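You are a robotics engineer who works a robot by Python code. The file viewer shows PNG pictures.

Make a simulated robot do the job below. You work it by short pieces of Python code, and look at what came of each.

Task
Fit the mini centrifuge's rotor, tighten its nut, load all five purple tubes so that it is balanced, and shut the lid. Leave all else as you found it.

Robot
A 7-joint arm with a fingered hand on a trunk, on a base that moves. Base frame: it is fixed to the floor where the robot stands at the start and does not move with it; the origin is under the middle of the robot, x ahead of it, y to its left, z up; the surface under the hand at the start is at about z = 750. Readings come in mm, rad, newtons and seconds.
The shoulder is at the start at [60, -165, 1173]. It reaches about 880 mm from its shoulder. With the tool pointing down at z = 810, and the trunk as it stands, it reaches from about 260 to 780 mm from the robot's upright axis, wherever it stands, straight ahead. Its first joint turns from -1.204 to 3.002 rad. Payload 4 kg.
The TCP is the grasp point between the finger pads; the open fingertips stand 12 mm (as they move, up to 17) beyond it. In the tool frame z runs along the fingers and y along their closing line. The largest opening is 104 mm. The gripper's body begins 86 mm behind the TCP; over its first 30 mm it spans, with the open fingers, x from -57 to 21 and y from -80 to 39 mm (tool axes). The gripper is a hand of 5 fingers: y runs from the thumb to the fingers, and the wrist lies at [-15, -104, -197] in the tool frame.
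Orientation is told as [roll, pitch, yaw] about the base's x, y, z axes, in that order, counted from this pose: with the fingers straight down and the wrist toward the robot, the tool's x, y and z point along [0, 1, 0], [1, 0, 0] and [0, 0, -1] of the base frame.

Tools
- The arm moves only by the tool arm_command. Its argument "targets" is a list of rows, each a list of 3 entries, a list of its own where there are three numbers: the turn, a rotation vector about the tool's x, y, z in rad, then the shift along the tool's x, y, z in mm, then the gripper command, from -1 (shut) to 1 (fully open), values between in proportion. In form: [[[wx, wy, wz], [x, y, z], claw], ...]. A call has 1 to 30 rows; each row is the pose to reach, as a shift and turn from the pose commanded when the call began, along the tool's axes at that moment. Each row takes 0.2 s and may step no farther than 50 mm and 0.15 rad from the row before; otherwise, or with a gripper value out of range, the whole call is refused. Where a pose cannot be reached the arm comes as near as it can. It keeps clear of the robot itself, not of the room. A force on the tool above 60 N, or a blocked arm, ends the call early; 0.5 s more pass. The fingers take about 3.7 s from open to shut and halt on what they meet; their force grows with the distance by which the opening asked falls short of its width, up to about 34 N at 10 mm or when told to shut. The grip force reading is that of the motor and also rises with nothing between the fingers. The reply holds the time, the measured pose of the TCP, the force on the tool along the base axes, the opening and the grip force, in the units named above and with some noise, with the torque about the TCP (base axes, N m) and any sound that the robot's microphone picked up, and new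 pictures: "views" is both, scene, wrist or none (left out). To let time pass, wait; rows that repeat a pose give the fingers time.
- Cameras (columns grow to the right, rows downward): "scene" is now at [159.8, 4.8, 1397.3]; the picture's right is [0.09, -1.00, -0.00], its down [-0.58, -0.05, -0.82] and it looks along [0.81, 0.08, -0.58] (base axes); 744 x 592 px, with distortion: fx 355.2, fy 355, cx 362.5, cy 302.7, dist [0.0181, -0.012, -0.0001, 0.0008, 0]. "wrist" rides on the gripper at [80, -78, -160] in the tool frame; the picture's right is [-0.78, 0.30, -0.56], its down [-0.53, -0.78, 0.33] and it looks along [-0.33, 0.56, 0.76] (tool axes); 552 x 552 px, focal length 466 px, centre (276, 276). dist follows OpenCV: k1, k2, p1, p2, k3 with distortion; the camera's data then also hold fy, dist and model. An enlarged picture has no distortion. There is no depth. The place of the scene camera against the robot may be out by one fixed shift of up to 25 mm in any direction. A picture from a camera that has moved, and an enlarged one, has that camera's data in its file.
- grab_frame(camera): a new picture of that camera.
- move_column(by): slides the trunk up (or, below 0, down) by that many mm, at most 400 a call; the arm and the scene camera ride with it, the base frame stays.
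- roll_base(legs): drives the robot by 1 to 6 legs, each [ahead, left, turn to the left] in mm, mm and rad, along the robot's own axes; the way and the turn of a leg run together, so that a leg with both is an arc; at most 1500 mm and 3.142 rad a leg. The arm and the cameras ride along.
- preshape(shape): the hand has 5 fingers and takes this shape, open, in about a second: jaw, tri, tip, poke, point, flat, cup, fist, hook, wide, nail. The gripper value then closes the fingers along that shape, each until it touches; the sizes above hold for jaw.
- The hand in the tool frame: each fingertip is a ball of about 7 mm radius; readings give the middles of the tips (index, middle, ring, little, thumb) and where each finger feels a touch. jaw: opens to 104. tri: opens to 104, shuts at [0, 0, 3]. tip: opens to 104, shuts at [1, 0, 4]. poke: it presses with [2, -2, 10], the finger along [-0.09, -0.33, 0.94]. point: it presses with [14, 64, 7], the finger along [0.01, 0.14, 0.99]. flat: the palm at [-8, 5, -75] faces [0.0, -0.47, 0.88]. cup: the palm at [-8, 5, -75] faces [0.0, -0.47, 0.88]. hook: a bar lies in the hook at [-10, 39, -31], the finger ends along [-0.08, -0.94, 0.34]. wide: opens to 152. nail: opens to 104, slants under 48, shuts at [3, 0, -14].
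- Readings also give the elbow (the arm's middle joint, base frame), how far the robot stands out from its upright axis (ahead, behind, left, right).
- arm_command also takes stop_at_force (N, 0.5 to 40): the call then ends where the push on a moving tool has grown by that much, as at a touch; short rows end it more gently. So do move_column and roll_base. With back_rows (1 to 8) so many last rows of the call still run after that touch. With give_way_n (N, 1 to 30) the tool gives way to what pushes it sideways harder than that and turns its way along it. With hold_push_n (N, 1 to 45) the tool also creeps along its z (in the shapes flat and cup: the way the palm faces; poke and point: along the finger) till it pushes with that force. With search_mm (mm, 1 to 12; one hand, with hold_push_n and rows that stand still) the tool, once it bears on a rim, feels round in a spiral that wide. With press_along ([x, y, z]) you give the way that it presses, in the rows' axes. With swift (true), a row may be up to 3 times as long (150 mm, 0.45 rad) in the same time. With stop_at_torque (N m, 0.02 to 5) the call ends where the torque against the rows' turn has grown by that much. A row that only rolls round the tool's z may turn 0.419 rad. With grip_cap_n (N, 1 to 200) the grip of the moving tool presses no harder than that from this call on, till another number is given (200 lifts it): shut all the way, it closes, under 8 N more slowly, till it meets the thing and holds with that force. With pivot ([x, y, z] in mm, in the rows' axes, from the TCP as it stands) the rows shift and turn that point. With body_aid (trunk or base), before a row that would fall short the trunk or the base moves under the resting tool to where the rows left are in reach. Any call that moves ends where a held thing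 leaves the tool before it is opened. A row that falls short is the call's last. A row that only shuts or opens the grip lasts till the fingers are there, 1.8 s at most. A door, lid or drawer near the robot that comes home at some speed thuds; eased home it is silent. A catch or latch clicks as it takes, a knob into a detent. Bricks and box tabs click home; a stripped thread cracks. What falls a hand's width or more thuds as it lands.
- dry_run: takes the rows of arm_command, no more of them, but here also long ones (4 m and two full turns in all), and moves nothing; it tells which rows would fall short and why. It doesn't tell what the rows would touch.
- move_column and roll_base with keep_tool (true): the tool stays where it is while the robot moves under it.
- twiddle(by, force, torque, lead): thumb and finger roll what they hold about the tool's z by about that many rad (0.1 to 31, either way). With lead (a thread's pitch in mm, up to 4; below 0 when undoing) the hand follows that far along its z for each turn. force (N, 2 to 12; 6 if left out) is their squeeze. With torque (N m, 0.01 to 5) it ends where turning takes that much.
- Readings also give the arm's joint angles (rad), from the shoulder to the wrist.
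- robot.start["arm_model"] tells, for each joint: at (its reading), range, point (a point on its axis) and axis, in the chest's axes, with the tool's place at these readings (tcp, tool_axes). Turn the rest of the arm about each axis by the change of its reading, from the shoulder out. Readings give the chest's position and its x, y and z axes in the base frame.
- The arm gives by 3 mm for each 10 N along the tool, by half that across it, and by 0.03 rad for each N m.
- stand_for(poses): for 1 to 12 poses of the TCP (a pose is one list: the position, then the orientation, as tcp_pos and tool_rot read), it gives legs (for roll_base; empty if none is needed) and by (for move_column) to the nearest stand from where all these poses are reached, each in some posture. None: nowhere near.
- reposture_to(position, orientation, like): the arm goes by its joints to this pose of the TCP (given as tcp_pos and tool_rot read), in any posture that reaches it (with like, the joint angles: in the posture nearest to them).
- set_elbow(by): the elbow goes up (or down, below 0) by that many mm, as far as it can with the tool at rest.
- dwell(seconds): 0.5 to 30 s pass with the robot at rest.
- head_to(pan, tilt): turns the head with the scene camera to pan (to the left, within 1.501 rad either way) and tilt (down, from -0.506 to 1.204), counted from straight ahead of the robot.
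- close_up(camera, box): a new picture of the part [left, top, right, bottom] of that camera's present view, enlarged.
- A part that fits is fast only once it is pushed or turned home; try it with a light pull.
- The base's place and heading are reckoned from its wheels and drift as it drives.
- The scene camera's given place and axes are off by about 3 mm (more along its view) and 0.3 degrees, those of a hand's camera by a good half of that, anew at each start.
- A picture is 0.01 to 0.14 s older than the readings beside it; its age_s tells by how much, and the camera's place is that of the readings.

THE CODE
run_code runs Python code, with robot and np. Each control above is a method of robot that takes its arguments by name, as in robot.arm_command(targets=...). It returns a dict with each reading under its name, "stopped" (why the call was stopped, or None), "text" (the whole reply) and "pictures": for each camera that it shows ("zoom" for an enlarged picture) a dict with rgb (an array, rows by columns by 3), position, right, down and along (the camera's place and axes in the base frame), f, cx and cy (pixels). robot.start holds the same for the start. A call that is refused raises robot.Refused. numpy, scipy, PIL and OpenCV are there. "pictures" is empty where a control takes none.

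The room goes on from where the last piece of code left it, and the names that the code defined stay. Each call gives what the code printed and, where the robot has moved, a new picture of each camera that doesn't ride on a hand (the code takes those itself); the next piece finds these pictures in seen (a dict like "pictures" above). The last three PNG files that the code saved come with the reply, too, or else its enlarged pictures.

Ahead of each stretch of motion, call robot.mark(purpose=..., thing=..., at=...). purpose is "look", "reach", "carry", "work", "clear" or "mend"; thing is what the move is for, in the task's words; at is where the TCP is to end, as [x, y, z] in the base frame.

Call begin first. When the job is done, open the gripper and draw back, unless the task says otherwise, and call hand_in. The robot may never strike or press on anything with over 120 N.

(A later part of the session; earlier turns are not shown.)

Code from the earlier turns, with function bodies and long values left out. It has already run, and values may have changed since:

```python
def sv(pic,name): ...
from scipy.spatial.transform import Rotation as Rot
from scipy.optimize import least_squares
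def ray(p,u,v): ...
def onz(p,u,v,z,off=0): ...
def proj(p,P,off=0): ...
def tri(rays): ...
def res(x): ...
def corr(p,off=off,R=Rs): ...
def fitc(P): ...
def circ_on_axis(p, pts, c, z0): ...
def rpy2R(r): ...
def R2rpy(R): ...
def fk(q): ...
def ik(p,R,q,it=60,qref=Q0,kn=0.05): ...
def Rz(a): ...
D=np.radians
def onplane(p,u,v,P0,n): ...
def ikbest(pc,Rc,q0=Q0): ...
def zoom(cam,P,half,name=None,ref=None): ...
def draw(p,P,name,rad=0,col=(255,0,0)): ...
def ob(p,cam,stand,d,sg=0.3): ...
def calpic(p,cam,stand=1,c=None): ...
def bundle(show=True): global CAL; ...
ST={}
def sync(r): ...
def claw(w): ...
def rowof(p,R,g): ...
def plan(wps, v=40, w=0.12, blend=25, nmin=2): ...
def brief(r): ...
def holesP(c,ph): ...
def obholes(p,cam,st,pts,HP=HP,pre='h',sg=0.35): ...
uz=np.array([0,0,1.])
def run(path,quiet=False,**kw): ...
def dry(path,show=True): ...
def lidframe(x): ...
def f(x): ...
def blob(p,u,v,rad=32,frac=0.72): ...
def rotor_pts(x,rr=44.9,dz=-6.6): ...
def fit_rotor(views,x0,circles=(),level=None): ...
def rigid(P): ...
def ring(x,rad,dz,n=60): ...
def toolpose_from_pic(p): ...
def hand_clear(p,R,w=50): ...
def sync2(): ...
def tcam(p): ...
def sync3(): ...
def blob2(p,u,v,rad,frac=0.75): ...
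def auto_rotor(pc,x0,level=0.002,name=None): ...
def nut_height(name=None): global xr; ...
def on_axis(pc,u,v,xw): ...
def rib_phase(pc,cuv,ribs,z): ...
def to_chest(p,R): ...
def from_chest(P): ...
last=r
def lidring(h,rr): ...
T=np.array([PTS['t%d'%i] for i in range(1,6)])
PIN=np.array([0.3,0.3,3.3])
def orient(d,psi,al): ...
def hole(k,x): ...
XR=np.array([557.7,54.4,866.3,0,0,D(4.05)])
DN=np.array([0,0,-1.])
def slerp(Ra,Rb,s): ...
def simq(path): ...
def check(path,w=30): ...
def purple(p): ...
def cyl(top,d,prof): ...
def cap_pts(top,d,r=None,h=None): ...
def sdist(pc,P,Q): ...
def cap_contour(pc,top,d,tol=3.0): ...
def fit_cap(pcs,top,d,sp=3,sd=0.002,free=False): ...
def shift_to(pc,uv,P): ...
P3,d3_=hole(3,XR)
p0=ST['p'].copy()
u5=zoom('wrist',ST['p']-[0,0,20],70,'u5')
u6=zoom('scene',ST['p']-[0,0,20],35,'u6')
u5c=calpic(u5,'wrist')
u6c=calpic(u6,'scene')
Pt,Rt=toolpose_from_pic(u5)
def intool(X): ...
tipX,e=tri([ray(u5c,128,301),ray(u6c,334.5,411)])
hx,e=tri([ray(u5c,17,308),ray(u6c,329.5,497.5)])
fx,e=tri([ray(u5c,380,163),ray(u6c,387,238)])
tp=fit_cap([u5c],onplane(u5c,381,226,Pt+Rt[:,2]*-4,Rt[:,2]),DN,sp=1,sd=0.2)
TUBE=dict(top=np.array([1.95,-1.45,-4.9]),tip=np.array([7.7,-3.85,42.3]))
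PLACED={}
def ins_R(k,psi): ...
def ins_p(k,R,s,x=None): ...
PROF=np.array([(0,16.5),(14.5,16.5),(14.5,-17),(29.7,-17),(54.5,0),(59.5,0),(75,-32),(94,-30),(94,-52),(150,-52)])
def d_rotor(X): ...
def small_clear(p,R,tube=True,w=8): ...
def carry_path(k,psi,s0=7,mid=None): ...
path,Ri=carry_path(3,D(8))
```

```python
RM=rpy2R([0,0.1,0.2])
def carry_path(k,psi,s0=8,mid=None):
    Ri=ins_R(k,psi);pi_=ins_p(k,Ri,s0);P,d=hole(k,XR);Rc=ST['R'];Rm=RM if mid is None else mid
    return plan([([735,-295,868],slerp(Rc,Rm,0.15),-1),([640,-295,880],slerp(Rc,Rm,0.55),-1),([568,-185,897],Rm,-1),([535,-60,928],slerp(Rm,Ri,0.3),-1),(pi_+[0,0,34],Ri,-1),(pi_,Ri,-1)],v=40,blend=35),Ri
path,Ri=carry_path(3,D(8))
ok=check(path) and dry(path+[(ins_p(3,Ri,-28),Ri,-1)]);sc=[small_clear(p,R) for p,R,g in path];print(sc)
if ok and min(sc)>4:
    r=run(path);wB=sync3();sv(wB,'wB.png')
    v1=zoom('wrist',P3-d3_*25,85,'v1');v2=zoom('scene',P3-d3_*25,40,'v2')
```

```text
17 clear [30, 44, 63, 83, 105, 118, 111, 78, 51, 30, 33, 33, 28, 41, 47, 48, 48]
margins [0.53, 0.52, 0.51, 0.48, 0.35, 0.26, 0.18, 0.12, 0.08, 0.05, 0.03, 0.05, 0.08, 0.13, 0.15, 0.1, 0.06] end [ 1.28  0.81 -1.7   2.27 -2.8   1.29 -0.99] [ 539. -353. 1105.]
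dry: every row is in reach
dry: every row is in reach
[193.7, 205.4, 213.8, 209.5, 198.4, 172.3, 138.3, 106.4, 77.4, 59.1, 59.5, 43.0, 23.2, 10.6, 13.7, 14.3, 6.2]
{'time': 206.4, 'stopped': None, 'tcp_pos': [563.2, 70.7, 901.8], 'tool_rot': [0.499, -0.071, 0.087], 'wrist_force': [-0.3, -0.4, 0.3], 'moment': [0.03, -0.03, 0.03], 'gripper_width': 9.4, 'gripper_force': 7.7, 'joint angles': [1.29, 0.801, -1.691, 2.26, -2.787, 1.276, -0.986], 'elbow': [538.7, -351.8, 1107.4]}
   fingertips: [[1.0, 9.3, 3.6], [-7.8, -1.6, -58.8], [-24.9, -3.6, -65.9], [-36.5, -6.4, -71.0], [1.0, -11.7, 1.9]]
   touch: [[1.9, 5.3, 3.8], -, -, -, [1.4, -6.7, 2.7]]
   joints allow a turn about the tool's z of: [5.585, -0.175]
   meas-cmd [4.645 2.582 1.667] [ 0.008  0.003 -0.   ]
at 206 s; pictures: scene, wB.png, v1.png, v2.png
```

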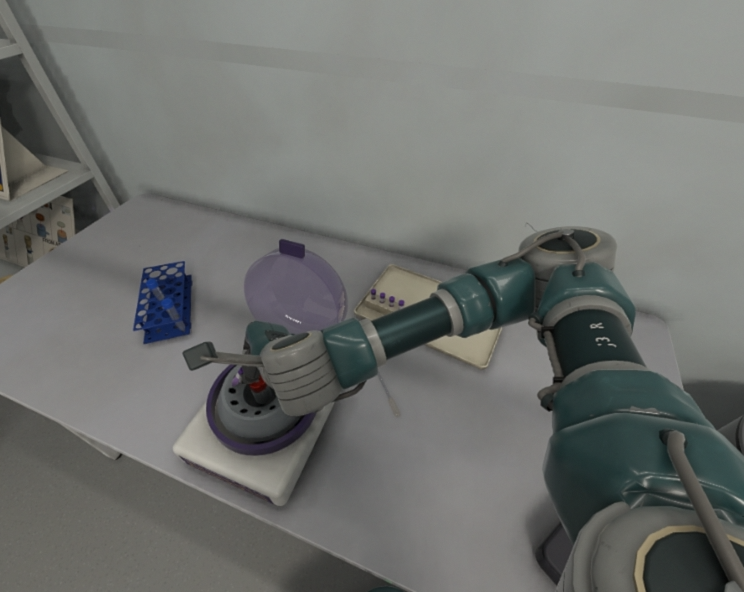

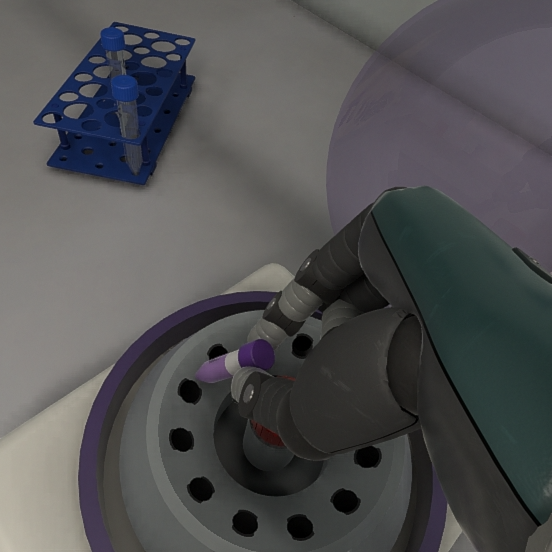

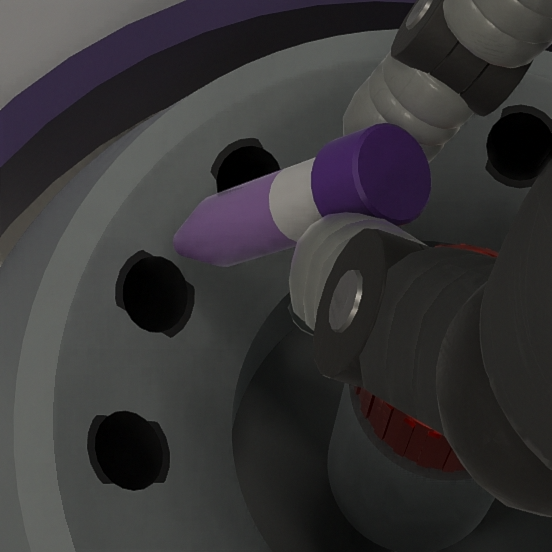

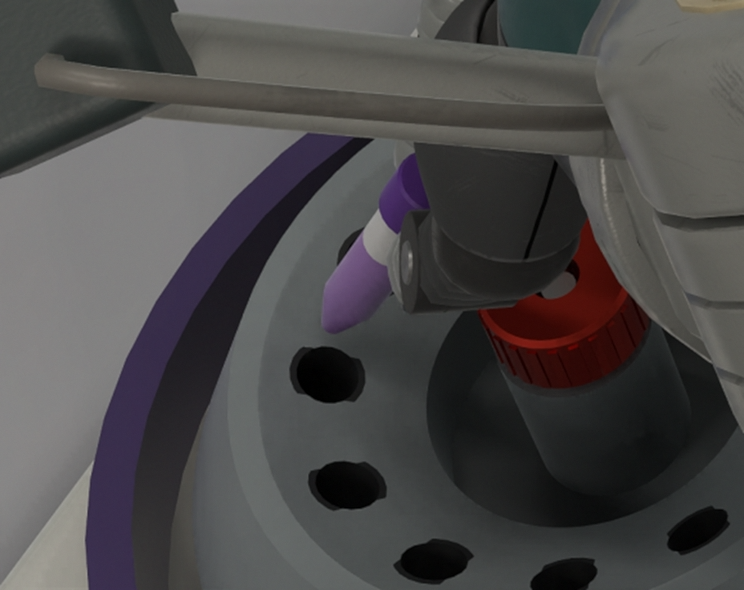

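```python
def rotor_now(cam,name=None):
    z=zoom(cam,XR[:3]-[0,0,6],140 if cam=='wrist' else 48)
    return auto_rotor(calpic(z,cam),XR,name=name,level=0.004)
def holeframe(k,x,X):
    P,d=hole(k,x);tg=np.cross(uz,d);tg/=np.linalg.norm(tg);out=np.cross(d,tg)
    v=X-P;return np.array([v@out,v@tg,-v@d]).round(2)
xw=rotor_now('wrist');xs=rotor_now('scene')
v1c=calpic(v1,'wrist');v2c=calpic(v2,'scene');Pt,Rt=toolpose_from_pic(v1)
print('pred',proj(v1c,[Pt+Rt@TUBE['tip'],Pt+Rt@TUBE['top']]))
print('model tip/top (out,tang,s)',holeframe(3,xw,Pt+Rt@TUBE['tip']),holeframe(3,xw,Pt+Rt@TUBE['top']))
ow,dw=ray(v1c,185.5,242);os_,ds=ray(v2c,332.5,324)
X,e=tri([(ow,dw),(os_-xs[:3]+xw[:3],ds)]);print('stereo tip',holeframe(3,xw,X),e,np.degrees(np.arccos(dw@ds)),Rt.T@(X-Pt))
def tube_pts(Pt,Rt):
    a=Pt+Rt@TUBE['top'];b=Pt+Rt@TUBE['tip'];L=np.linalg.norm(b-a)
    return cyl(a,b-a,((0.3,6.2),(9.4,6.2),(L-10,5),(L,1.8)))[::3]
draw(v2c,tube_pts(Pt-xw[:3]+xs[:3],Rt),'v2d');draw(v1c,tube_pts(Pt,Rt),'v1d')
```

```text
rotor n=5 [556.55  55.45 864.43] tilt [ 0. -0.] phase 4.03 rms 0.16
rotor n=1 [557.43  54.83 866.31] tilt [0. 0.] phase 2.02 rms 0.05
pred [[184.983 238.765]
 [394.814 176.266]]
model tip/top (out,tang,s) [ 3.87 -5.36  9.76] [ 3.47 -5.53 57.36]
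stereo tip [ 4.83 -3.72 12.52] [0.1, 0.1] 10.318426211175913 [ 8.427 -5.309 39.366]
at 206 s; pictures: v2d.png, v1d.png
```

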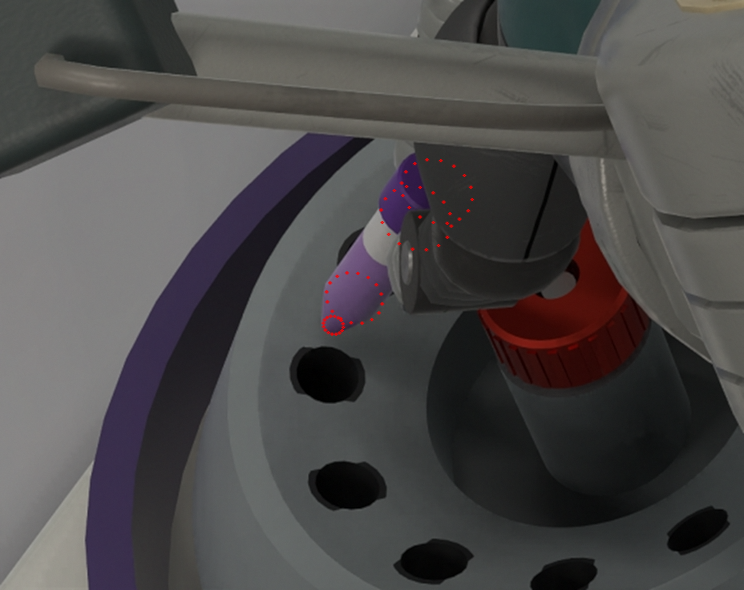

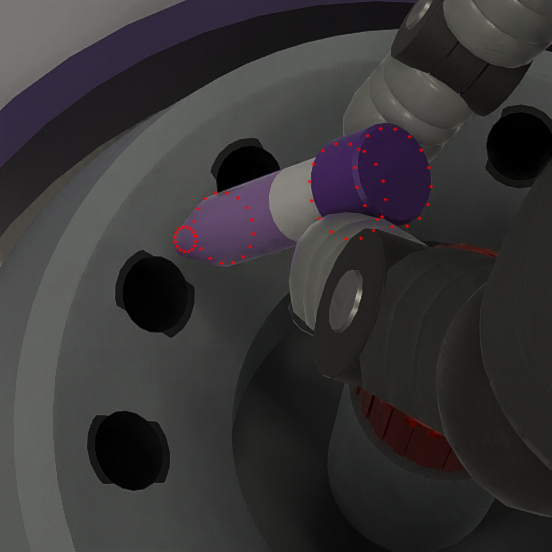

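```python
TUBE['tip']=Rt.T@(onplane(v1c,185.5,242,Pt+Rt@TUBE['tip'],v1c['along'])-Pt)
ST['p']=Pt.copy();ST['R']=Rot.from_matrix(Rt).as_matrix();Rk=ST['R'].copy()
r=run(plan([(ins_p(3,Rk,6,xw),Rk,-1),(ins_p(3,Rk,-3,xw),Rk,-1)],v=5,blend=2))
sync3();xw=rotor_now('wrist')
v1=zoom('wrist',P3-d3_*20,75,'v1');v2=zoom('scene',P3-d3_*20,35,'v2');Pt,Rt=toolpose_from_pic(v1)
print('model tip/top (out,tang,s)',holeframe(3,xw,Pt+Rt@TUBE['tip']),holeframe(3,xw,Pt+Rt@TUBE['top']))
```

```text
{'time': 207.9, 'stopped': None, 'tcp_pos': [555.4, 73.7, 889.5], 'tool_rot': [0.499, -0.071, 0.087], 'wrist_force': [-0.7, -0.1, 0.2], 'moment': [-0.02, 0.03, 0.0], 'gripper_width': 9.4, 'gripper_force': 8.0, 'joint angles': [1.258, 0.784, -1.703, 2.255, -2.829, 1.286, -0.967], 'elbow': [539.6, -348.1, 1097.0]}
   fingertips: [[1.0, 9.3, 3.6], [-7.8, -1.6, -58.8], [-24.9, -3.6, -65.9], [-36.5, -6.4, -71.0], [1.0, -11.7, 1.9]]
   touch: [[2.2, 5.4, 4.1], -, -, -, [2.1, -7.3, 2.5]]
   joints allow a turn about the tool's z of: [5.585, 0.0]
   meas-cmd [-2.052 -1.719  0.198] [ 0.    -0.001 -0.   ]
rotor n=3 [557.37  55.91 865.29] tilt [-0. -0.] phase 3.9 rms 0.14
model tip/top (out,tang,s) [-0.79  1.65 -1.86] [-0.95  1.17 45.86]
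at 208 s; pictures: scene, v1.png, v2.png
```

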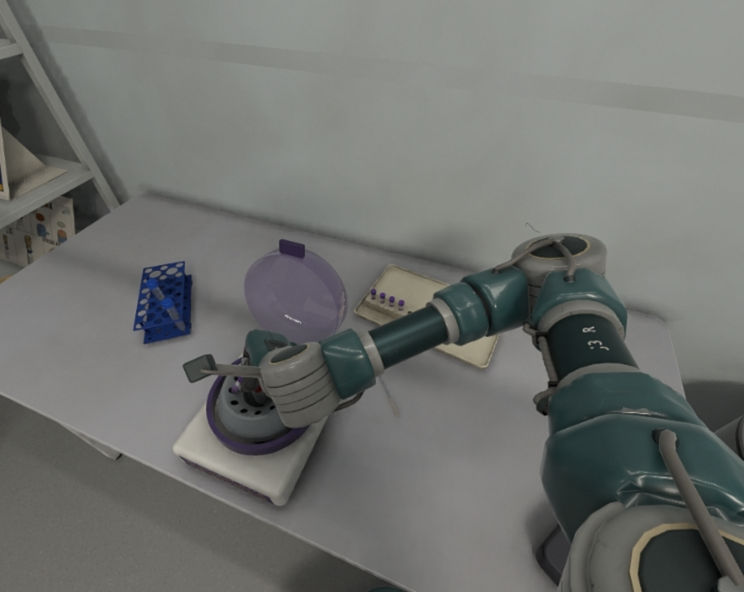

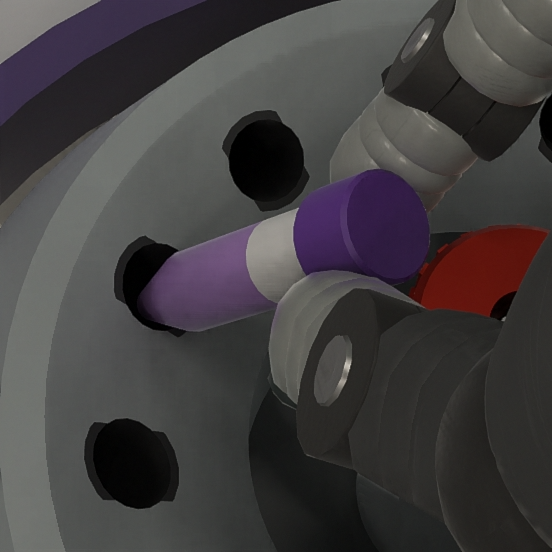

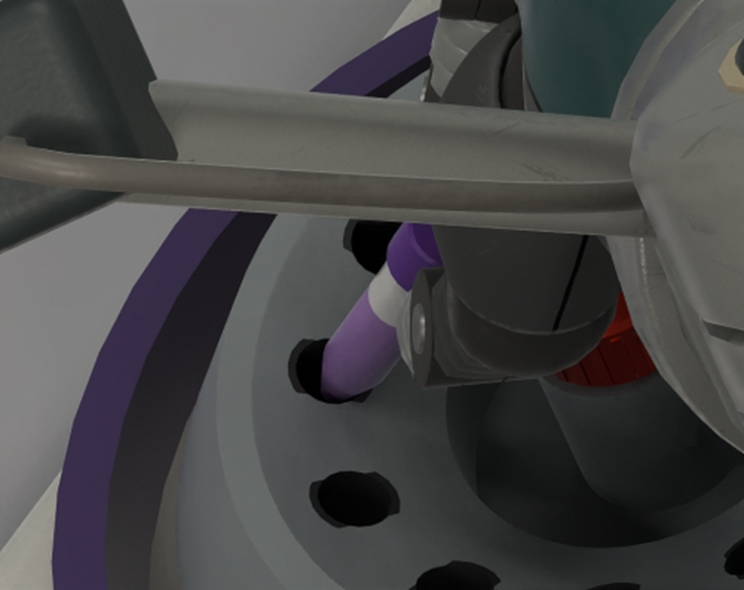

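```python
ST['p']=Pt.copy();ST['R']=Rk
path=[(ins_p(3,Rk,s,xw),Rk,-1) for s in (-4,-6.5,-9,-12,-15,-18,-21,-24,-26)]
if dry(path): r=run(path,stop_at_force=4)
sync3();xw=rotor_now('wrist')
v1=zoom('wrist',P3-d3_*10,75,'v1');v2=zoom('scene',P3-d3_*10,35,'v2');Pt,Rt=toolpose_from_pic(v1)
print('model tip/top (out,tang,s)',holeframe(3,xw,Pt+Rt@TUBE['tip']),holeframe(3,xw,Pt+Rt@TUBE['top']))
```

```text
dry: every row is in reach
{'time': 210.1, 'stopped': None, 'tcp_pos': [558.1, 87.7, 869.7], 'tool_rot': [0.501, -0.071, 0.086], 'wrist_force': [0.0, -0.2, -1.1], 'moment': [-0.02, -0.01, 0.0], 'gripper_width': 9.4, 'gripper_force': 7.8, 'joint angles': [1.321, 0.716, -1.826, 2.194, -2.861, 1.255, -0.869], 'elbow': [546.4, -320.8, 1106.1]}
   fingertips: [[1.0, 9.3, 3.6], [-7.8, -1.6, -58.8], [-24.9, -3.6, -65.9], [-36.5, -6.4, -71.0], [1.1, -12.1, 2.8]]
   touch: [[2.4, 5.3, 2.4], -, -, -, [2.2, -7.1, 3.3]]
   joints allow a turn about the tool's z of: [5.585, 0.0]
   meas-cmd [ 0.621 -1.342 -1.616] [ 0.002 -0.001 -0.001]
rotor n=2 [557.93  55.32 865.9 ] tilt [0. 0.] phase 2.68 rms 0.09
model tip/top (out,tang,s) [ -0.12   1.21 -26.54] [-0.2   0.09 21.18]
at 210 s; pictures: scene, v1.png, v2.png
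```

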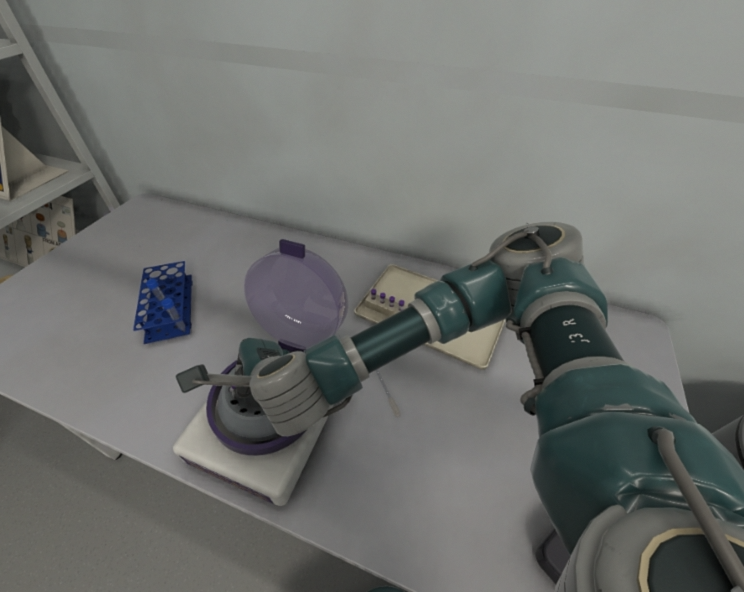

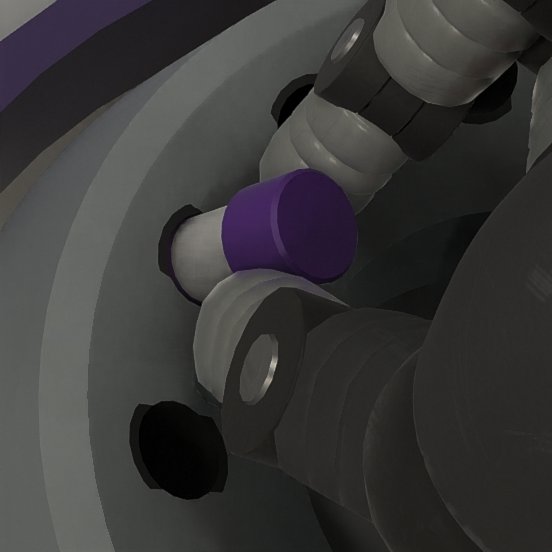

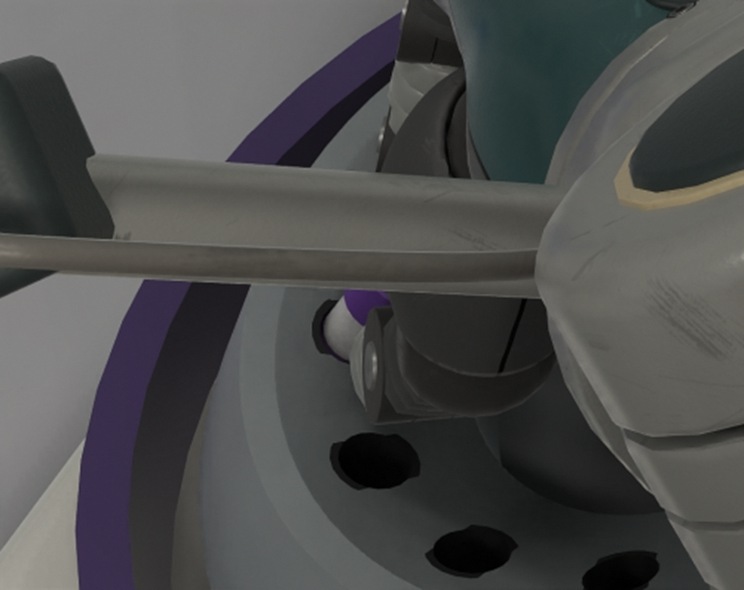

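```python
def release(k,w=18):
    P,d=hole(k,XR);p0=ST['p'].copy();R=ST['R']
    end=p0-d*16+[0,0,30]
    robot.mark(purpose='clear',thing='purple tube',at=list(map(float,end)))
    path=[(p0,R,claw(w))]+[(p0-d*a+[0,0,b],R,claw(w)) for a,b in ((3,0),(9,2),(14,10),(16,21),(16,30))]
    r=run(path);sync3();return r
release(3)
xw=rotor_now('wrist','rw')
v1=zoom('wrist',P3-d3_*5,60,'v1');v2=zoom('scene',P3-d3_*5,35,'v2')
Pk,dk=hole(3,xw)
tp=fit_cap([calpic(v1,'wrist')],Pk-dk*12,dk,sp=3);print(holeframe(3,xw,tp[0]))
```

```text
{'time': 212.6, 'stopped': None, 'tcp_pos': [558.7, 77.7, 913.2], 'tool_rot': [0.499, -0.071, 0.087], 'wrist_force': [-0.2, 0.7, -0.5], 'moment': [0.01, 0.02, 0.01], 'gripper_width': 17.1, 'gripper_force': 0.0, 'joint angles': [1.4, 0.764, -1.775, 2.269, -2.745, 1.286, -0.918], 'elbow': [546.8, -338.9, 1131.9]}
   fingertips: [[-0.6, 15.6, 3.5], [-9.4, -4.0, -46.8], [-25.1, -7.5, -55.2], [-36.9, -8.5, -62.2], [-0.5, -17.1, 3.6]]
   joints allow a turn about the tool's z of: [5.585, -0.175]
   meas-cmd [-0.034 -1.326 -0.464] [-0.001 -0.001  0.001]
rotor n=4 [557.26  55.17 865.62] tilt [-0.  0.] phase 2.41 rms 0.13
[ 0.45  0.18 17.9 ]
at 213 s; pictures: scene, rw.png, v1.png, v2.png
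```

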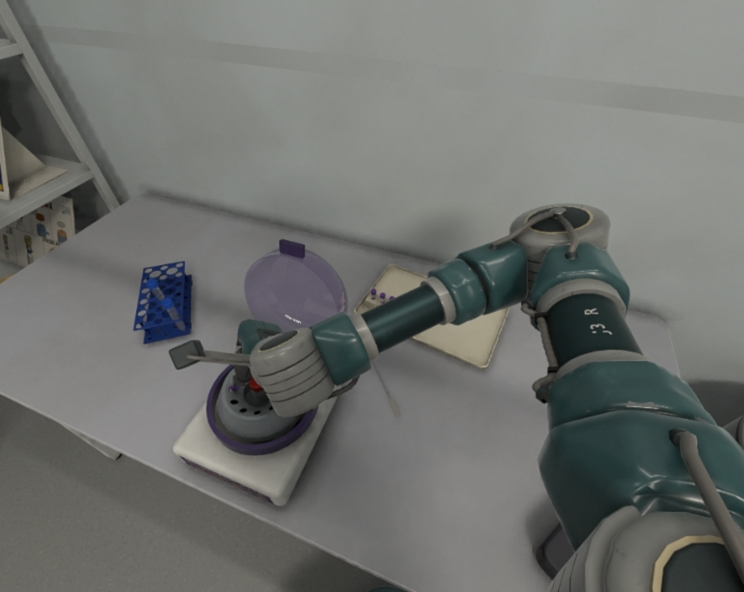

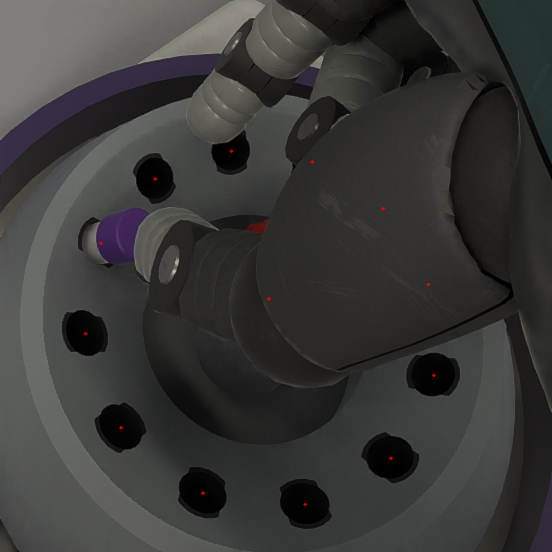

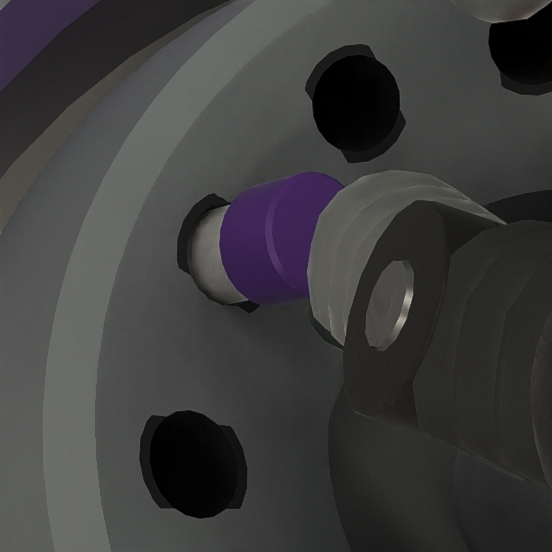

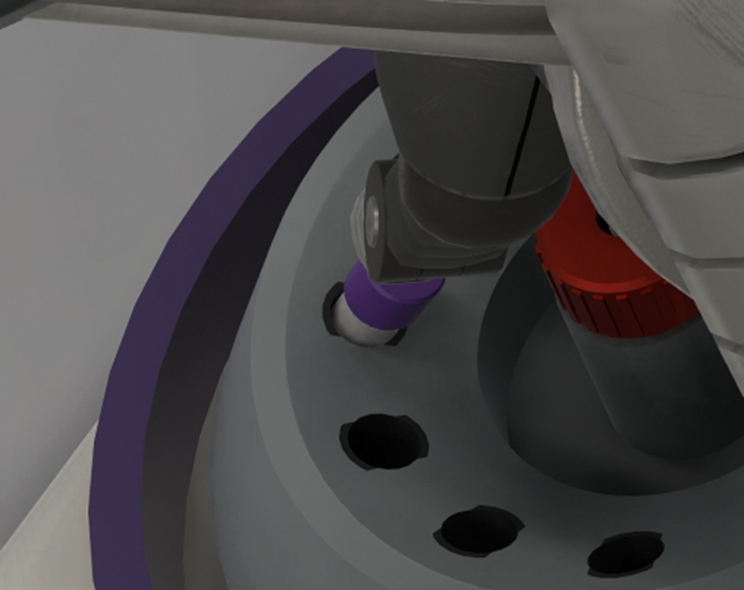

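```python
Pt,Rt=toolpose_from_pic(u5)
for n,a,b in (('thumb',(323,375),(372,263)),('index',(412,22),(426,172))):
    def f(x):
        return np.r_[proj(u5c,Pt+Rt@[0.6+x[0],x[1],x[2]])[0]-a,proj(u6c,Pt+Rt@[0.6-x[0],x[1],x[2]])[0]-b]
    s=least_squares(f,[9,0,-10]);print(n,s.x,s.fun)
XR[5]=D(2.45);PLACED[3]=18
v3=zoom('scene',XR[:3]+[0,0,10],30,'v3')
```

```text
thumb [ 11.052 -25.914 -24.152] [1.27  0.277 2.283 1.832]
index [ 5.69  21.239 -5.496] [4.981 0.959 7.288 6.154]
at 213 s; pictures: v3.png
```

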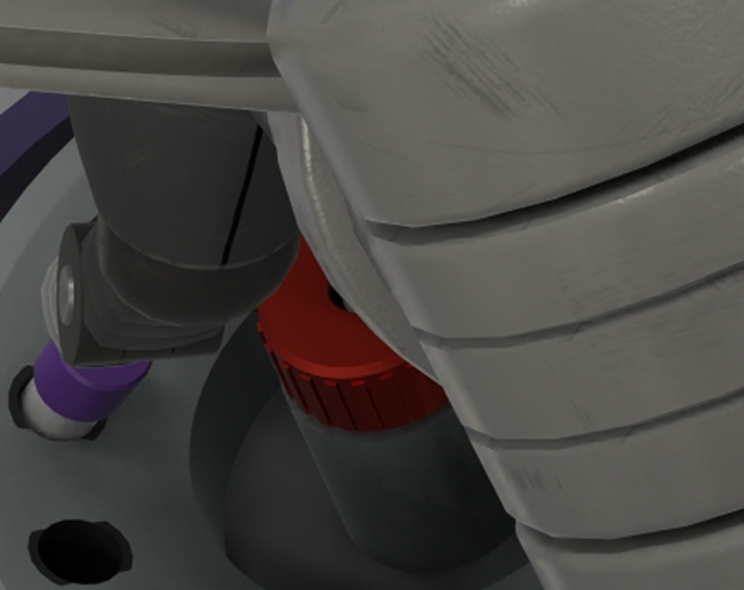

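```python
def spheres(w):
    yi=w/2+5.5;yt=w/2+7
    return [([0.5,yi,3.5],6.8),([0.5,yi+5,-3],7.2),([0.5,yi+10,-10],8.5),([0.5,yi+15,-20],8.5),([0.5,yi+20,-30],9.5),
      ([0.5,-yt,3],7.5),([0.5,-yt-5,-6],8.3),([0.5,-yt-9.5,-15],9),([0.5,-yt-14,-24],12),([0,-yt-22,-45],13),
      ([-9,8,-50],10),([-25,8,-56],10),([-40,8,-61],10),([-12,30,-50],11),([-30,30,-55],11),([-47,25,-62],11)]
def small_clear(p,R,tube=True,w=9):
    S=spheres(w)
    if w>12:S+=[([-9,8,-42],10),([-25,8,-48],10),([-40,8,-54],10)]
    if tube:S+=[(TUBE['top']+(TUBE['tip']-TUBE['top'])*f,rr) for f,rr in ((.1,6.3),(.3,5),(.45,5),(.6,5),(.78,5),(.9,3.4),(1,1.8))]
    return round(float((d_rotor(p+np.array([s[0] for s in S])@R.T)-[s[1] for s in S]).min()),1)
def nominal(al,dep=4):
    ax=np.array([np.sin(al),1e-4,np.cos(al)]);c=np.array([0.5,-0.6,3.3])
    TUBE['top']=c-ax*dep;TUBE['tip']=c+ax*(48-dep)
sav=dict(PLACED)
for k,nb,als,pss in ((4,3,(0,7),(34,50,60,70,80)),(-4,-3,(-10,-25),(-26,-45,-60,-70)),(-3,-4,(-10,-25,-35),(2,25,35,45,55))):
    PLACED={nb:18}
    print('hole',k,'neighbour',nb)
    for al in als:
        nominal(D(al))
        for ps in pss:
            R=ins_R(k,D(ps));m=ikbest(*to_chest(ins_p(k,R,-15),R),q0=np.array(last['joint angles']))[0]
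            print('  al',al,'psi',ps,'ik %.2f'%m,'entry',min(small_clear(ins_p(k,R,s),R,False) for s in (8,4,0,-4,-8,-12)),[(s,small_clear(ins_p(k,R,s),R,False),small_clear(ins_p(k,R,s),R,False,18)) for s in (-16,-20,-24,-29)])
PLACED=sav
```

```text
hole 4 neighbour 3
  al 0 psi 34 ik 0.40 entry 5.9 [(-16, 2.2, 0.9), (-20, -1.6, -2.9), (-24, -4.8, -6.7), (-29, -5.8, -7.1)]
  al 0 psi 50 ik 0.45 entry 3.5 [(-16, 2.5, 1.3), (-20, -1.0, -2.4), (-24, -3.3, -5.0), (-29, -4.9, -4.3)]
  al 0 psi 60 ik 0.49 entry 1.9 [(-16, 1.5, 2.1), (-20, -0.1, -1.1), (-24, -1.9, -2.7), (-29, -2.8, -1.9)]
  al 0 psi 70 ik 0.45 entry -0.5 [(-16, -1.0, -0.1), (-20, -0.7, 0.6), (-24, -1.0, -0.3), (-29, -2.4, -0.1)]
  al 0 psi 80 ik 0.28 entry -2.9 [(-16, -3.6, -3.2), (-20, -3.9, -3.3), (-24, -4.4, -3.3), (-29, -6.3, -4.1)]
  al 7 psi 34 ik 0.37 entry 6.0 [(-16, 2.2, 0.9), (-20, -1.6, -2.9), (-24, -4.8, -6.7), (-29, -5.8, -7.1)]
  al 7 psi 50 ik 0.40 entry 3.5 [(-16, 2.5, 1.3), (-20, -1.0, -2.4), (-24, -3.3, -5.0), (-29, -4.3, -4.2)]
  al 7 psi 60 ik 0.43 entry 1.9 [(-16, 2.6, 2.1), (-20, -0.1, -1.1), (-24, -1.9, -2.7), (-29, -2.1, -2.0)]
  al 7 psi 70 ik 0.47 entry 0.2 [(-16, 0.1, 1.0), (-20, 1.1, 0.8), (-24, -0.3, -0.4), (-29, 0.3, 0.4)]
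  al 7 psi 80 ik 0.51 entry -2.0 [(-16, -2.5, -2.2), (-20, -1.9, -1.2), (-24, -2.1, -0.8), (-29, -3.2, -1.3)]
hole -4 neighbour -3
  al -10 psi -26 ik 0.07 entry 6.0 [(-16, 2.2, 0.9), (-20, -1.7, -2.9), (-24, -5.0, -6.8), (-29, -5.9, -7.2)]
  al -10 psi -45 ik -0.00 entry 3.6 [(-16, 2.5, 1.3), (-20, -1.0, -2.4), (-24, -3.3, -5.0), (-29, -4.0, -4.2)]
  al -10 psi -60 ik -0.01 entry 1.1 [(-16, 1.9, 2.7), (-20, 0.4, -0.2), (-24, -1.2, -1.6), (-29, -0.7, -0.8)]
  al -10 psi -70 ik -0.02 entry -0.6 [(-16, -0.6, -0.1), (-20, 0.7, 1.4), (-24, 0.5, 0.8), (-29, 0.1, 1.5)]
  al -25 psi -26 ik 0.11 entry 6.0 [(-16, 2.2, 0.9), (-20, -1.6, -2.9), (-24, -5.0, -6.8), (-29, -6.3, -6.9)]
  al -25 psi -45 ik -0.00 entry 3.6 [(-16, 2.5, 1.3), (-20, -1.0, -2.4), (-24, -3.3, -5.1), (-29, -2.7, -4.3)]
  al -25 psi -60 ik -0.00 entry 1.2 [(-16, 3.4, 2.7), (-20, 0.4, -0.2), (-24, -1.2, -1.6), (-29, -0.4, -0.9)]
  al -25 psi -70 ik -0.01 entry -0.6 [(-16, 1.8, 2.3), (-20, 1.8, 1.8), (-24, 0.5, 0.8), (-29, 1.3, 1.5)]
hole -3 neighbour -4
  al -10 psi 2 ik 0.15 entry 5.7 [(-16, 1.9, 0.6), (-20, -2.0, -3.2), (-24, -5.5, -7.1), (-29, -5.2, -7.5)]
  al -10 psi 25 ik 0.35 entry 3.4 [(-16, 2.4, 1.4), (-20, -1.0, -2.1), (-24, -3.3, -4.5), (-29, -2.6, -3.8)]
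  al -10 psi 35 ik 0.44 entry 1.8 [(-16, 3.1, 2.5), (-20, 0.1, -0.5), (-24, -1.8, -2.1), (-29, -1.1, -1.5)]
  al -10 psi 45 ik 0.53 entry -0.2 [(-16, 0.2, 1.3), (-20, 0.4, 1.5), (-24, -0.1, 0.3), (-29, 0.6, 0.9)]
  al -10 psi 55 ik 0.60 entry -2.9 [(-16, -3.3, -2.6), (-20, -2.8, -1.7), (-24, -1.3, -0.6), (-29, -0.2, 1.1)]
  al -25 psi 2 ik 0.26 entry 5.7 [(-16, 1.9, 0.6), (-20, -2.0, -3.3), (-24, -5.5, -7.1), (-29, -5.1, -7.5)]
  al -25 psi 25 ik 0.45 entry 3.3 [(-16, 2.4, 1.4), (-20, -1.0, -2.1), (-24, -3.2, -4.4), (-29, -2.6, -3.8)]
  al -25 psi 35 ik 0.49 entry 1.7 [(-16, 3.1, 2.5), (-20, 0.1, -0.5), (-24, -1.7, -2.1), (-29, -1.0, -1.4)]
  al -25 psi 45 ik 0.54 entry 0.0 [(-16, 2.5, 3.1), (-20, 1.5, 1.6), (-24, 0.0, 0.4), (-29, 0.7, 1.0)]
  al -25 psi 55 ik 0.62 entry -1.6 [(-16, -0.1, 0.0), (-20, 0.6, 1.6), (-24, 1.9, 2.8), (-29, 2.5, 3.5)]
  al -35 psi 2 ik 0.34 entry 5.7 [(-16, 1.8, 0.5), (-20, -2.0, -3.3), (-24, -5.5, -7.1), (-29, -5.1, -7.5)]
  al -35 psi 25 ik 0.40 entry 3.3 [(-16, 2.4, 1.4), (-20, -1.0, -2.1), (-24, -3.2, -4.4), (-29, -2.5, -3.7)]
  al -35 psi 35 ik 0.46 entry 1.7 [(-16, 3.1, 2.5), (-20, 0.1, -0.4), (-24, -1.7, -2.0), (-29, -1.0, -1.4)]
  al -35 psi 45 ik 0.54 entry 0.0 [(-16, 3.6, 3.3), (-20, 1.5, 1.6), (-24, 0.1, 0.4), (-29, 0.7, 1.1)]
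  al -35 psi 55 ik 0.64 entry -1.7 [(-16, 1.1, 1.0), (-20, 2.9, 2.8), (-24, 1.9, 3.0), (-29, 2.5, 3.6)]
at 213 s; pictures: none, as the robot has not moved
```

```python
TT=T+np.array([-3.3,0.6,4.0])
def reach_path(i,Rp,w=24,first=None):
    pre=TT[i]+[0,0,22]-Rp@PIN;Rc=ST['R']
    wp=[([535,-60,918],slerp(RM,Rc,0.3),claw(w)),([568,-185,897],RM,None),([640,-295,880],slerp(Rp,RM,0.55),None),([pre[0]-40,min(-280,pre[1]-55),858],slerp(Rp,RM,0.12),None),(pre,Rp,None)]
    if first is not None: wp=[first]+wp
    return plan(wp,v=42,blend=38)
Rp=orient(DN,D(-25),D(-15))
path=reach_path(3,Rp)
ok=check(path);sc=[small_clear(p,R,False,24) for p,R,g in path];print(sc)
if ok and min(sc)>8:
    robot.mark(purpose='reach',thing='purple tube',at=list(map(float,TT[3])))
    r=run(path);sync3()
    u1=zoom('wrist',TT[3]+[0,0,8],75,'u1');u2=zoom('scene',TT[3]+[5,10,10],35,'u2')
```

```text
17 clear [49, 43, 31, 27, 32, 29, 40, 67, 100, 136, 143, 134, 118, 101, 76, 58, 49]
margins [0.15, 0.18, 0.12, 0.07, 0.05, 0.05, 0.07, 0.11, 0.16, 0.23, 0.31, 0.41, 0.47, 0.44, 0.43, 0.42, 0.42] end [ 1.53  1.17 -2.    1.7  -2.45  0.9  -1.22] [ 485. -456. 1163.]
dry: every row is in reach
[21.3, 22.8, 39.5, 48.4, 73.9, 84.4, 92.2, 112.7, 141.0, 168.3, 192.5, 203.7, 207.0, 204.0, 191.2, 178.8, 173.3]
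{'time': 216.6, 'stopped': None, 'tcp_pos': [786.5, -219.4, 831.0], 'tool_rot': [0.258, -0.004, -0.437], 'wrist_force': [0.1, -0.8, -0.2], 'moment': [0.0, 0.05, 0.02], 'gripper_width': 22.2, 'gripper_force': 0.1, 'joint angles': [1.52, 1.175, -1.988, 1.717, -2.461, 0.923, -1.208], 'elbow': [485.7, -457.2, 1163.3]}
   fingertips: [[0.2, 18.7, 4.0], [-9.4, -4.0, -46.8], [-25.1, -7.5, -55.2], [-36.9, -8.5, -62.2], [0.2, -19.8, 3.3]]
   joints allow a turn about the tool's z of: [5.061, -0.873]
   meas-cmd [-1.659  0.162  0.647] [-0.005 -0.002 -0.001]
at 217 s; pictures: scene, u1.png, u2.png
```

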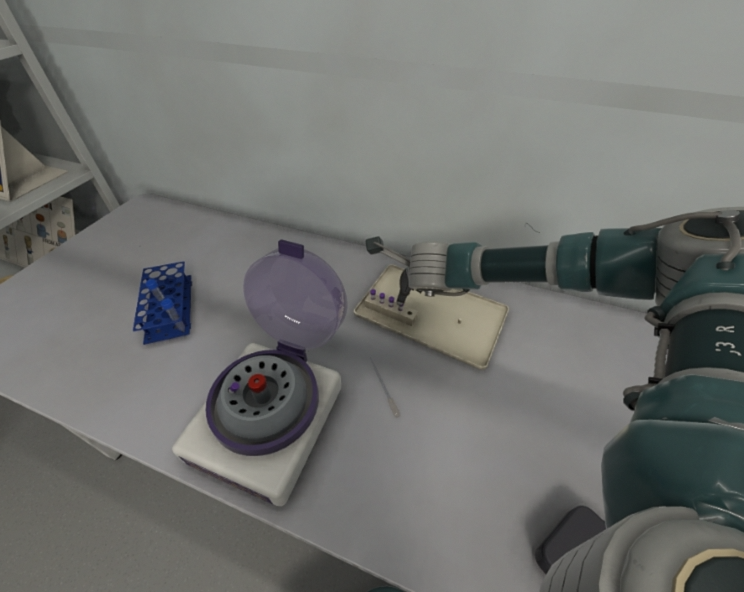

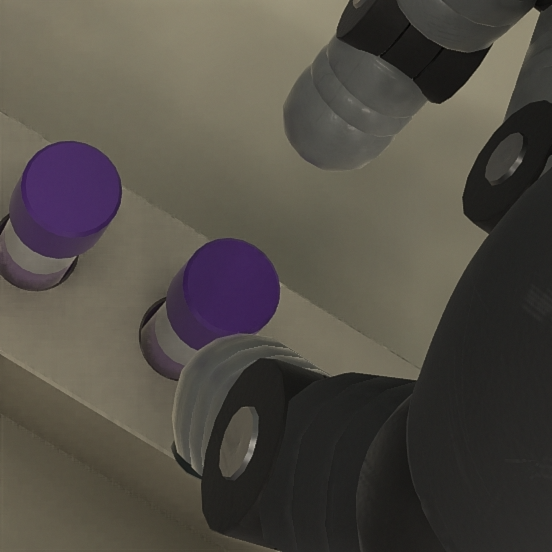

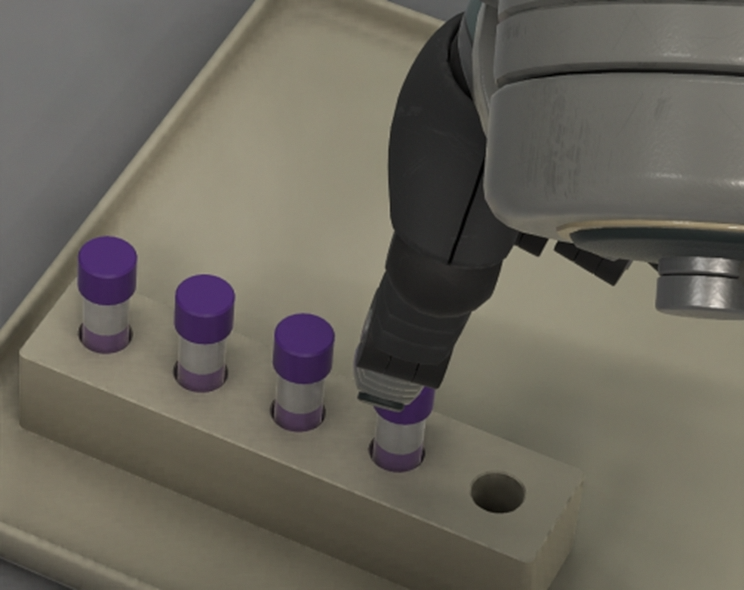

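```python
CAPR,CAPH=6.12,9.25
def measure_tube(i,u1,u2):
    u1c=calpic(u1,'wrist');u2c=calpic(u2,'scene')
    for j in (i,i-1):
        if j<0: continue
        a=fit_cap([u1c],TT[j],DN,sp=[3,3,0.01],free=True);b=fit_cap([u1c],a[0],DN,sp=20);c=fit_cap([u2c],TT[j],DN,sp=[3,3,0.01])
        X,e=tri([(u1c['position'],(a[0]-u1c['position'])/np.linalg.norm(a[0]-u1c['position'])),(u2c['position'],(c[0]-u2c['position'])/np.linalg.norm(c[0]-u2c['position']))])
        print(j,'wrist@z',(a[0]-TT[j]).round(1),'r %.2f'%a[2],'by size',(b[0]-TT[j]).round(1),'scene@z',(c[0]-TT[j]).round(1),'stereo',(X-TT[j]).round(1),e)
    print(toolpose_from_pic(u1)[0],last['tcp_pos'])
    return u1c
u1c=measure_tube(3,u1,u2)
v3=zoom('scene',XR[:3],45,'v3');xs=auto_rotor(calpic(v3,'scene'),XR)
Pk,dk=hole(3,xs);tp=fit_cap([calpic(v3,'scene')],Pk-dk*18,dk,sp=1);print(holeframe(3,xs,tp[0]))
```

```text
3 wrist@z [-1.1  1.  -0. ] r 6.19 by size [-1.4  1.4  1.2] scene@z [ 0.3  0.1 -0. ] stereo [-1.4  1.   1.6] [0.5, 0.5]
2 wrist@z [-1.3  0.6 -0. ] r 6.20 by size [-1.7  0.8  1.2] scene@z [ 0.4 -0.1  0. ] stereo [-2.2  0.7  2.6] [0.4, 0.4]
[ 785.46  -218.553  831.901] [786.5, -219.4, 831.0]
rotor n=10 [558.42  55.4  867.35] tilt [0.    0.001] phase 2.37 rms 0.16
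[ 0.72  1.88 20.29]
at 217 s; pictures: v3.png
```

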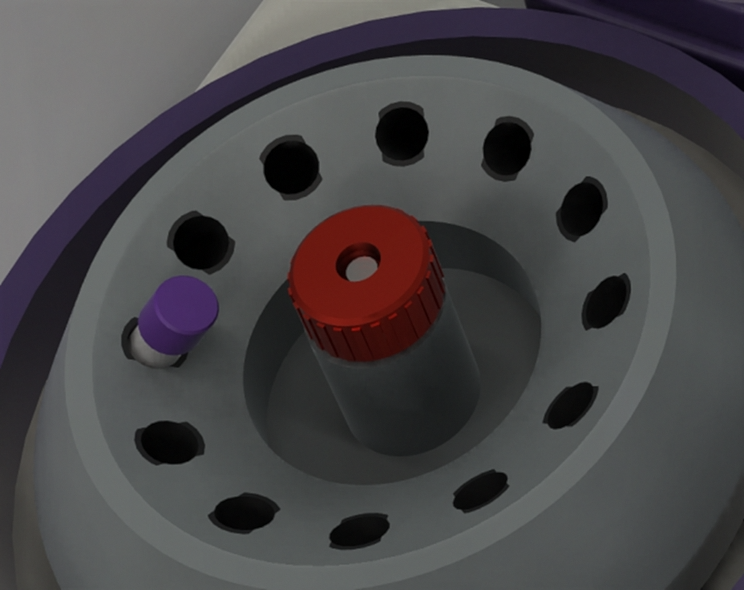

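```python
PIN=np.array([0.5,-0.6,3.3])
def pick(top,Rp,u1,k,dep=4.3):
    global u5,u6
    Pt,Rt=toolpose_from_pic(u1);ST['p']=Pt.copy();ST['R']=Rot.from_matrix(Rt).as_matrix()
    g=top-[0,0,dep]-Rp@PIN
    r=run(plan([(g+[0,0,14],Rp,claw(24)),(g,None,claw(24))],v=9,blend=5),True)
    sync3();u=zoom('wrist',top,70);tp=fit_cap([calpic(u,'wrist')],top,DN,sp=[3,3,3]);Pt,Rt=toolpose_from_pic(u)
    off=Rt.T@(tp[0]-[0,0,dep]-Pt)-PIN;print('cap rel pinch',off)
    if np.abs(off).max()>2.6: print('too far off');sv(u,'u.png');return False
    r=run([(ST['p'],ST['R'],-1)]*3,grip_cap_n=8)
    if not 6<r['gripper_width']<13: return False
    sync3();u=zoom('wrist',top,70);tp=fit_cap([calpic(u,'wrist')],tp[0],DN,sp=[3,3,3]);Pt,Rt=toolpose_from_pic(u);print('cap top in tool',Rt.T@(tp[0]-Pt),'axis',Rt.T@DN)
    TUBE['top']=Rt.T@(tp[0]-Pt);TUBE['tip']=TUBE['top']+47.7*Rt.T@DN
    P,d=hole(k,XR);robot.mark(purpose='carry',thing='purple tube',at=list(map(float,P-d*18)))
    p0=ST['p'].copy();r=run([(p0+[0,0,z],ST['R'],-1) for z in (3,9,18,29,39,46,50)])
    sync3();u5=zoom('wrist',ST['p']-[0,0,15],70,'u5');u6=zoom('scene',ST['p']-[0,0,25],35,'u6')
    return True
pick(TT[3]+[-1.4,1.3,1.5],Rp,u1,-4)
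```

```text
cap rel pinch [ 0.253 -1.116  1.363]
{'time': 220.1, 'stopped': None, 'tcp_pos': [789.6, -220.2, 805.5], 'tool_rot': [0.265, 0.0, -0.442], 'wrist_force': [0.6, 1.4, 0.0], 'moment': [-0.01, 0.01, 0.03], 'gripper_width': 6.9, 'gripper_force': 3.9, 'joint angles': [1.459, 1.147, -1.99, 1.667, -2.501, 0.876, -1.154], 'elbow': [487.7, -451.4, 1153.6]}
   mean force: [0.1, 0.2, 0.09]
   fingertips: [[1.1, 8.7, 3.9], [-9.7, -3.1, -54.9], [-24.9, -6.0, -62.2], [-37.6, -6.4, -68.1], [0.4, -13.8, 2.8]]
   touch: [[1.1, 4.4, 4.8], -, -, -, [0.9, -7.9, 3.7]]
   joints allow a turn about the tool's z of: [2.618, -1.92]
   meas-cmd [ 0.161 -1.31   0.034] [-0.001  0.     0.001]
cap top in tool [ 2.841 -3.406  0.679] axis [-0.264  0.001  0.965]
{'time': 221.9, 'stopped': None, 'tcp_pos': [787.9, -220.8, 856.5], 'tool_rot': [0.265, 0.0, -0.442], 'wrist_force': [0.6, 0.1, 0.3], 'moment': [0.02, 0.0, -0.01], 'gripper_width': 7.2, 'gripper_force': 3.6, 'joint angles': [1.548, 1.203, -1.95, 1.744, -2.412, 0.96, -1.26], 'elbow': [478.5, -465.6, 1167.7]}
   fingertips: [[1.1, 8.7, 3.9], [-9.7, -3.1, -54.9], [-24.9, -6.0, -62.2], [-37.0, -6.4, -67.8], [0.4, -13.8, 2.8]]
   touch: [[1.8, 3.6, 4.1], -, -, -, [1.3, -7.5, 4.1]]
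   joints allow a turn about the tool's z of: [5.061, -0.873]
   meas-cmd [-1.839 -1.512  0.784] [-0.001  0.     0.001]
at 222 s; pictures: scene, u5.png, u6.png
```

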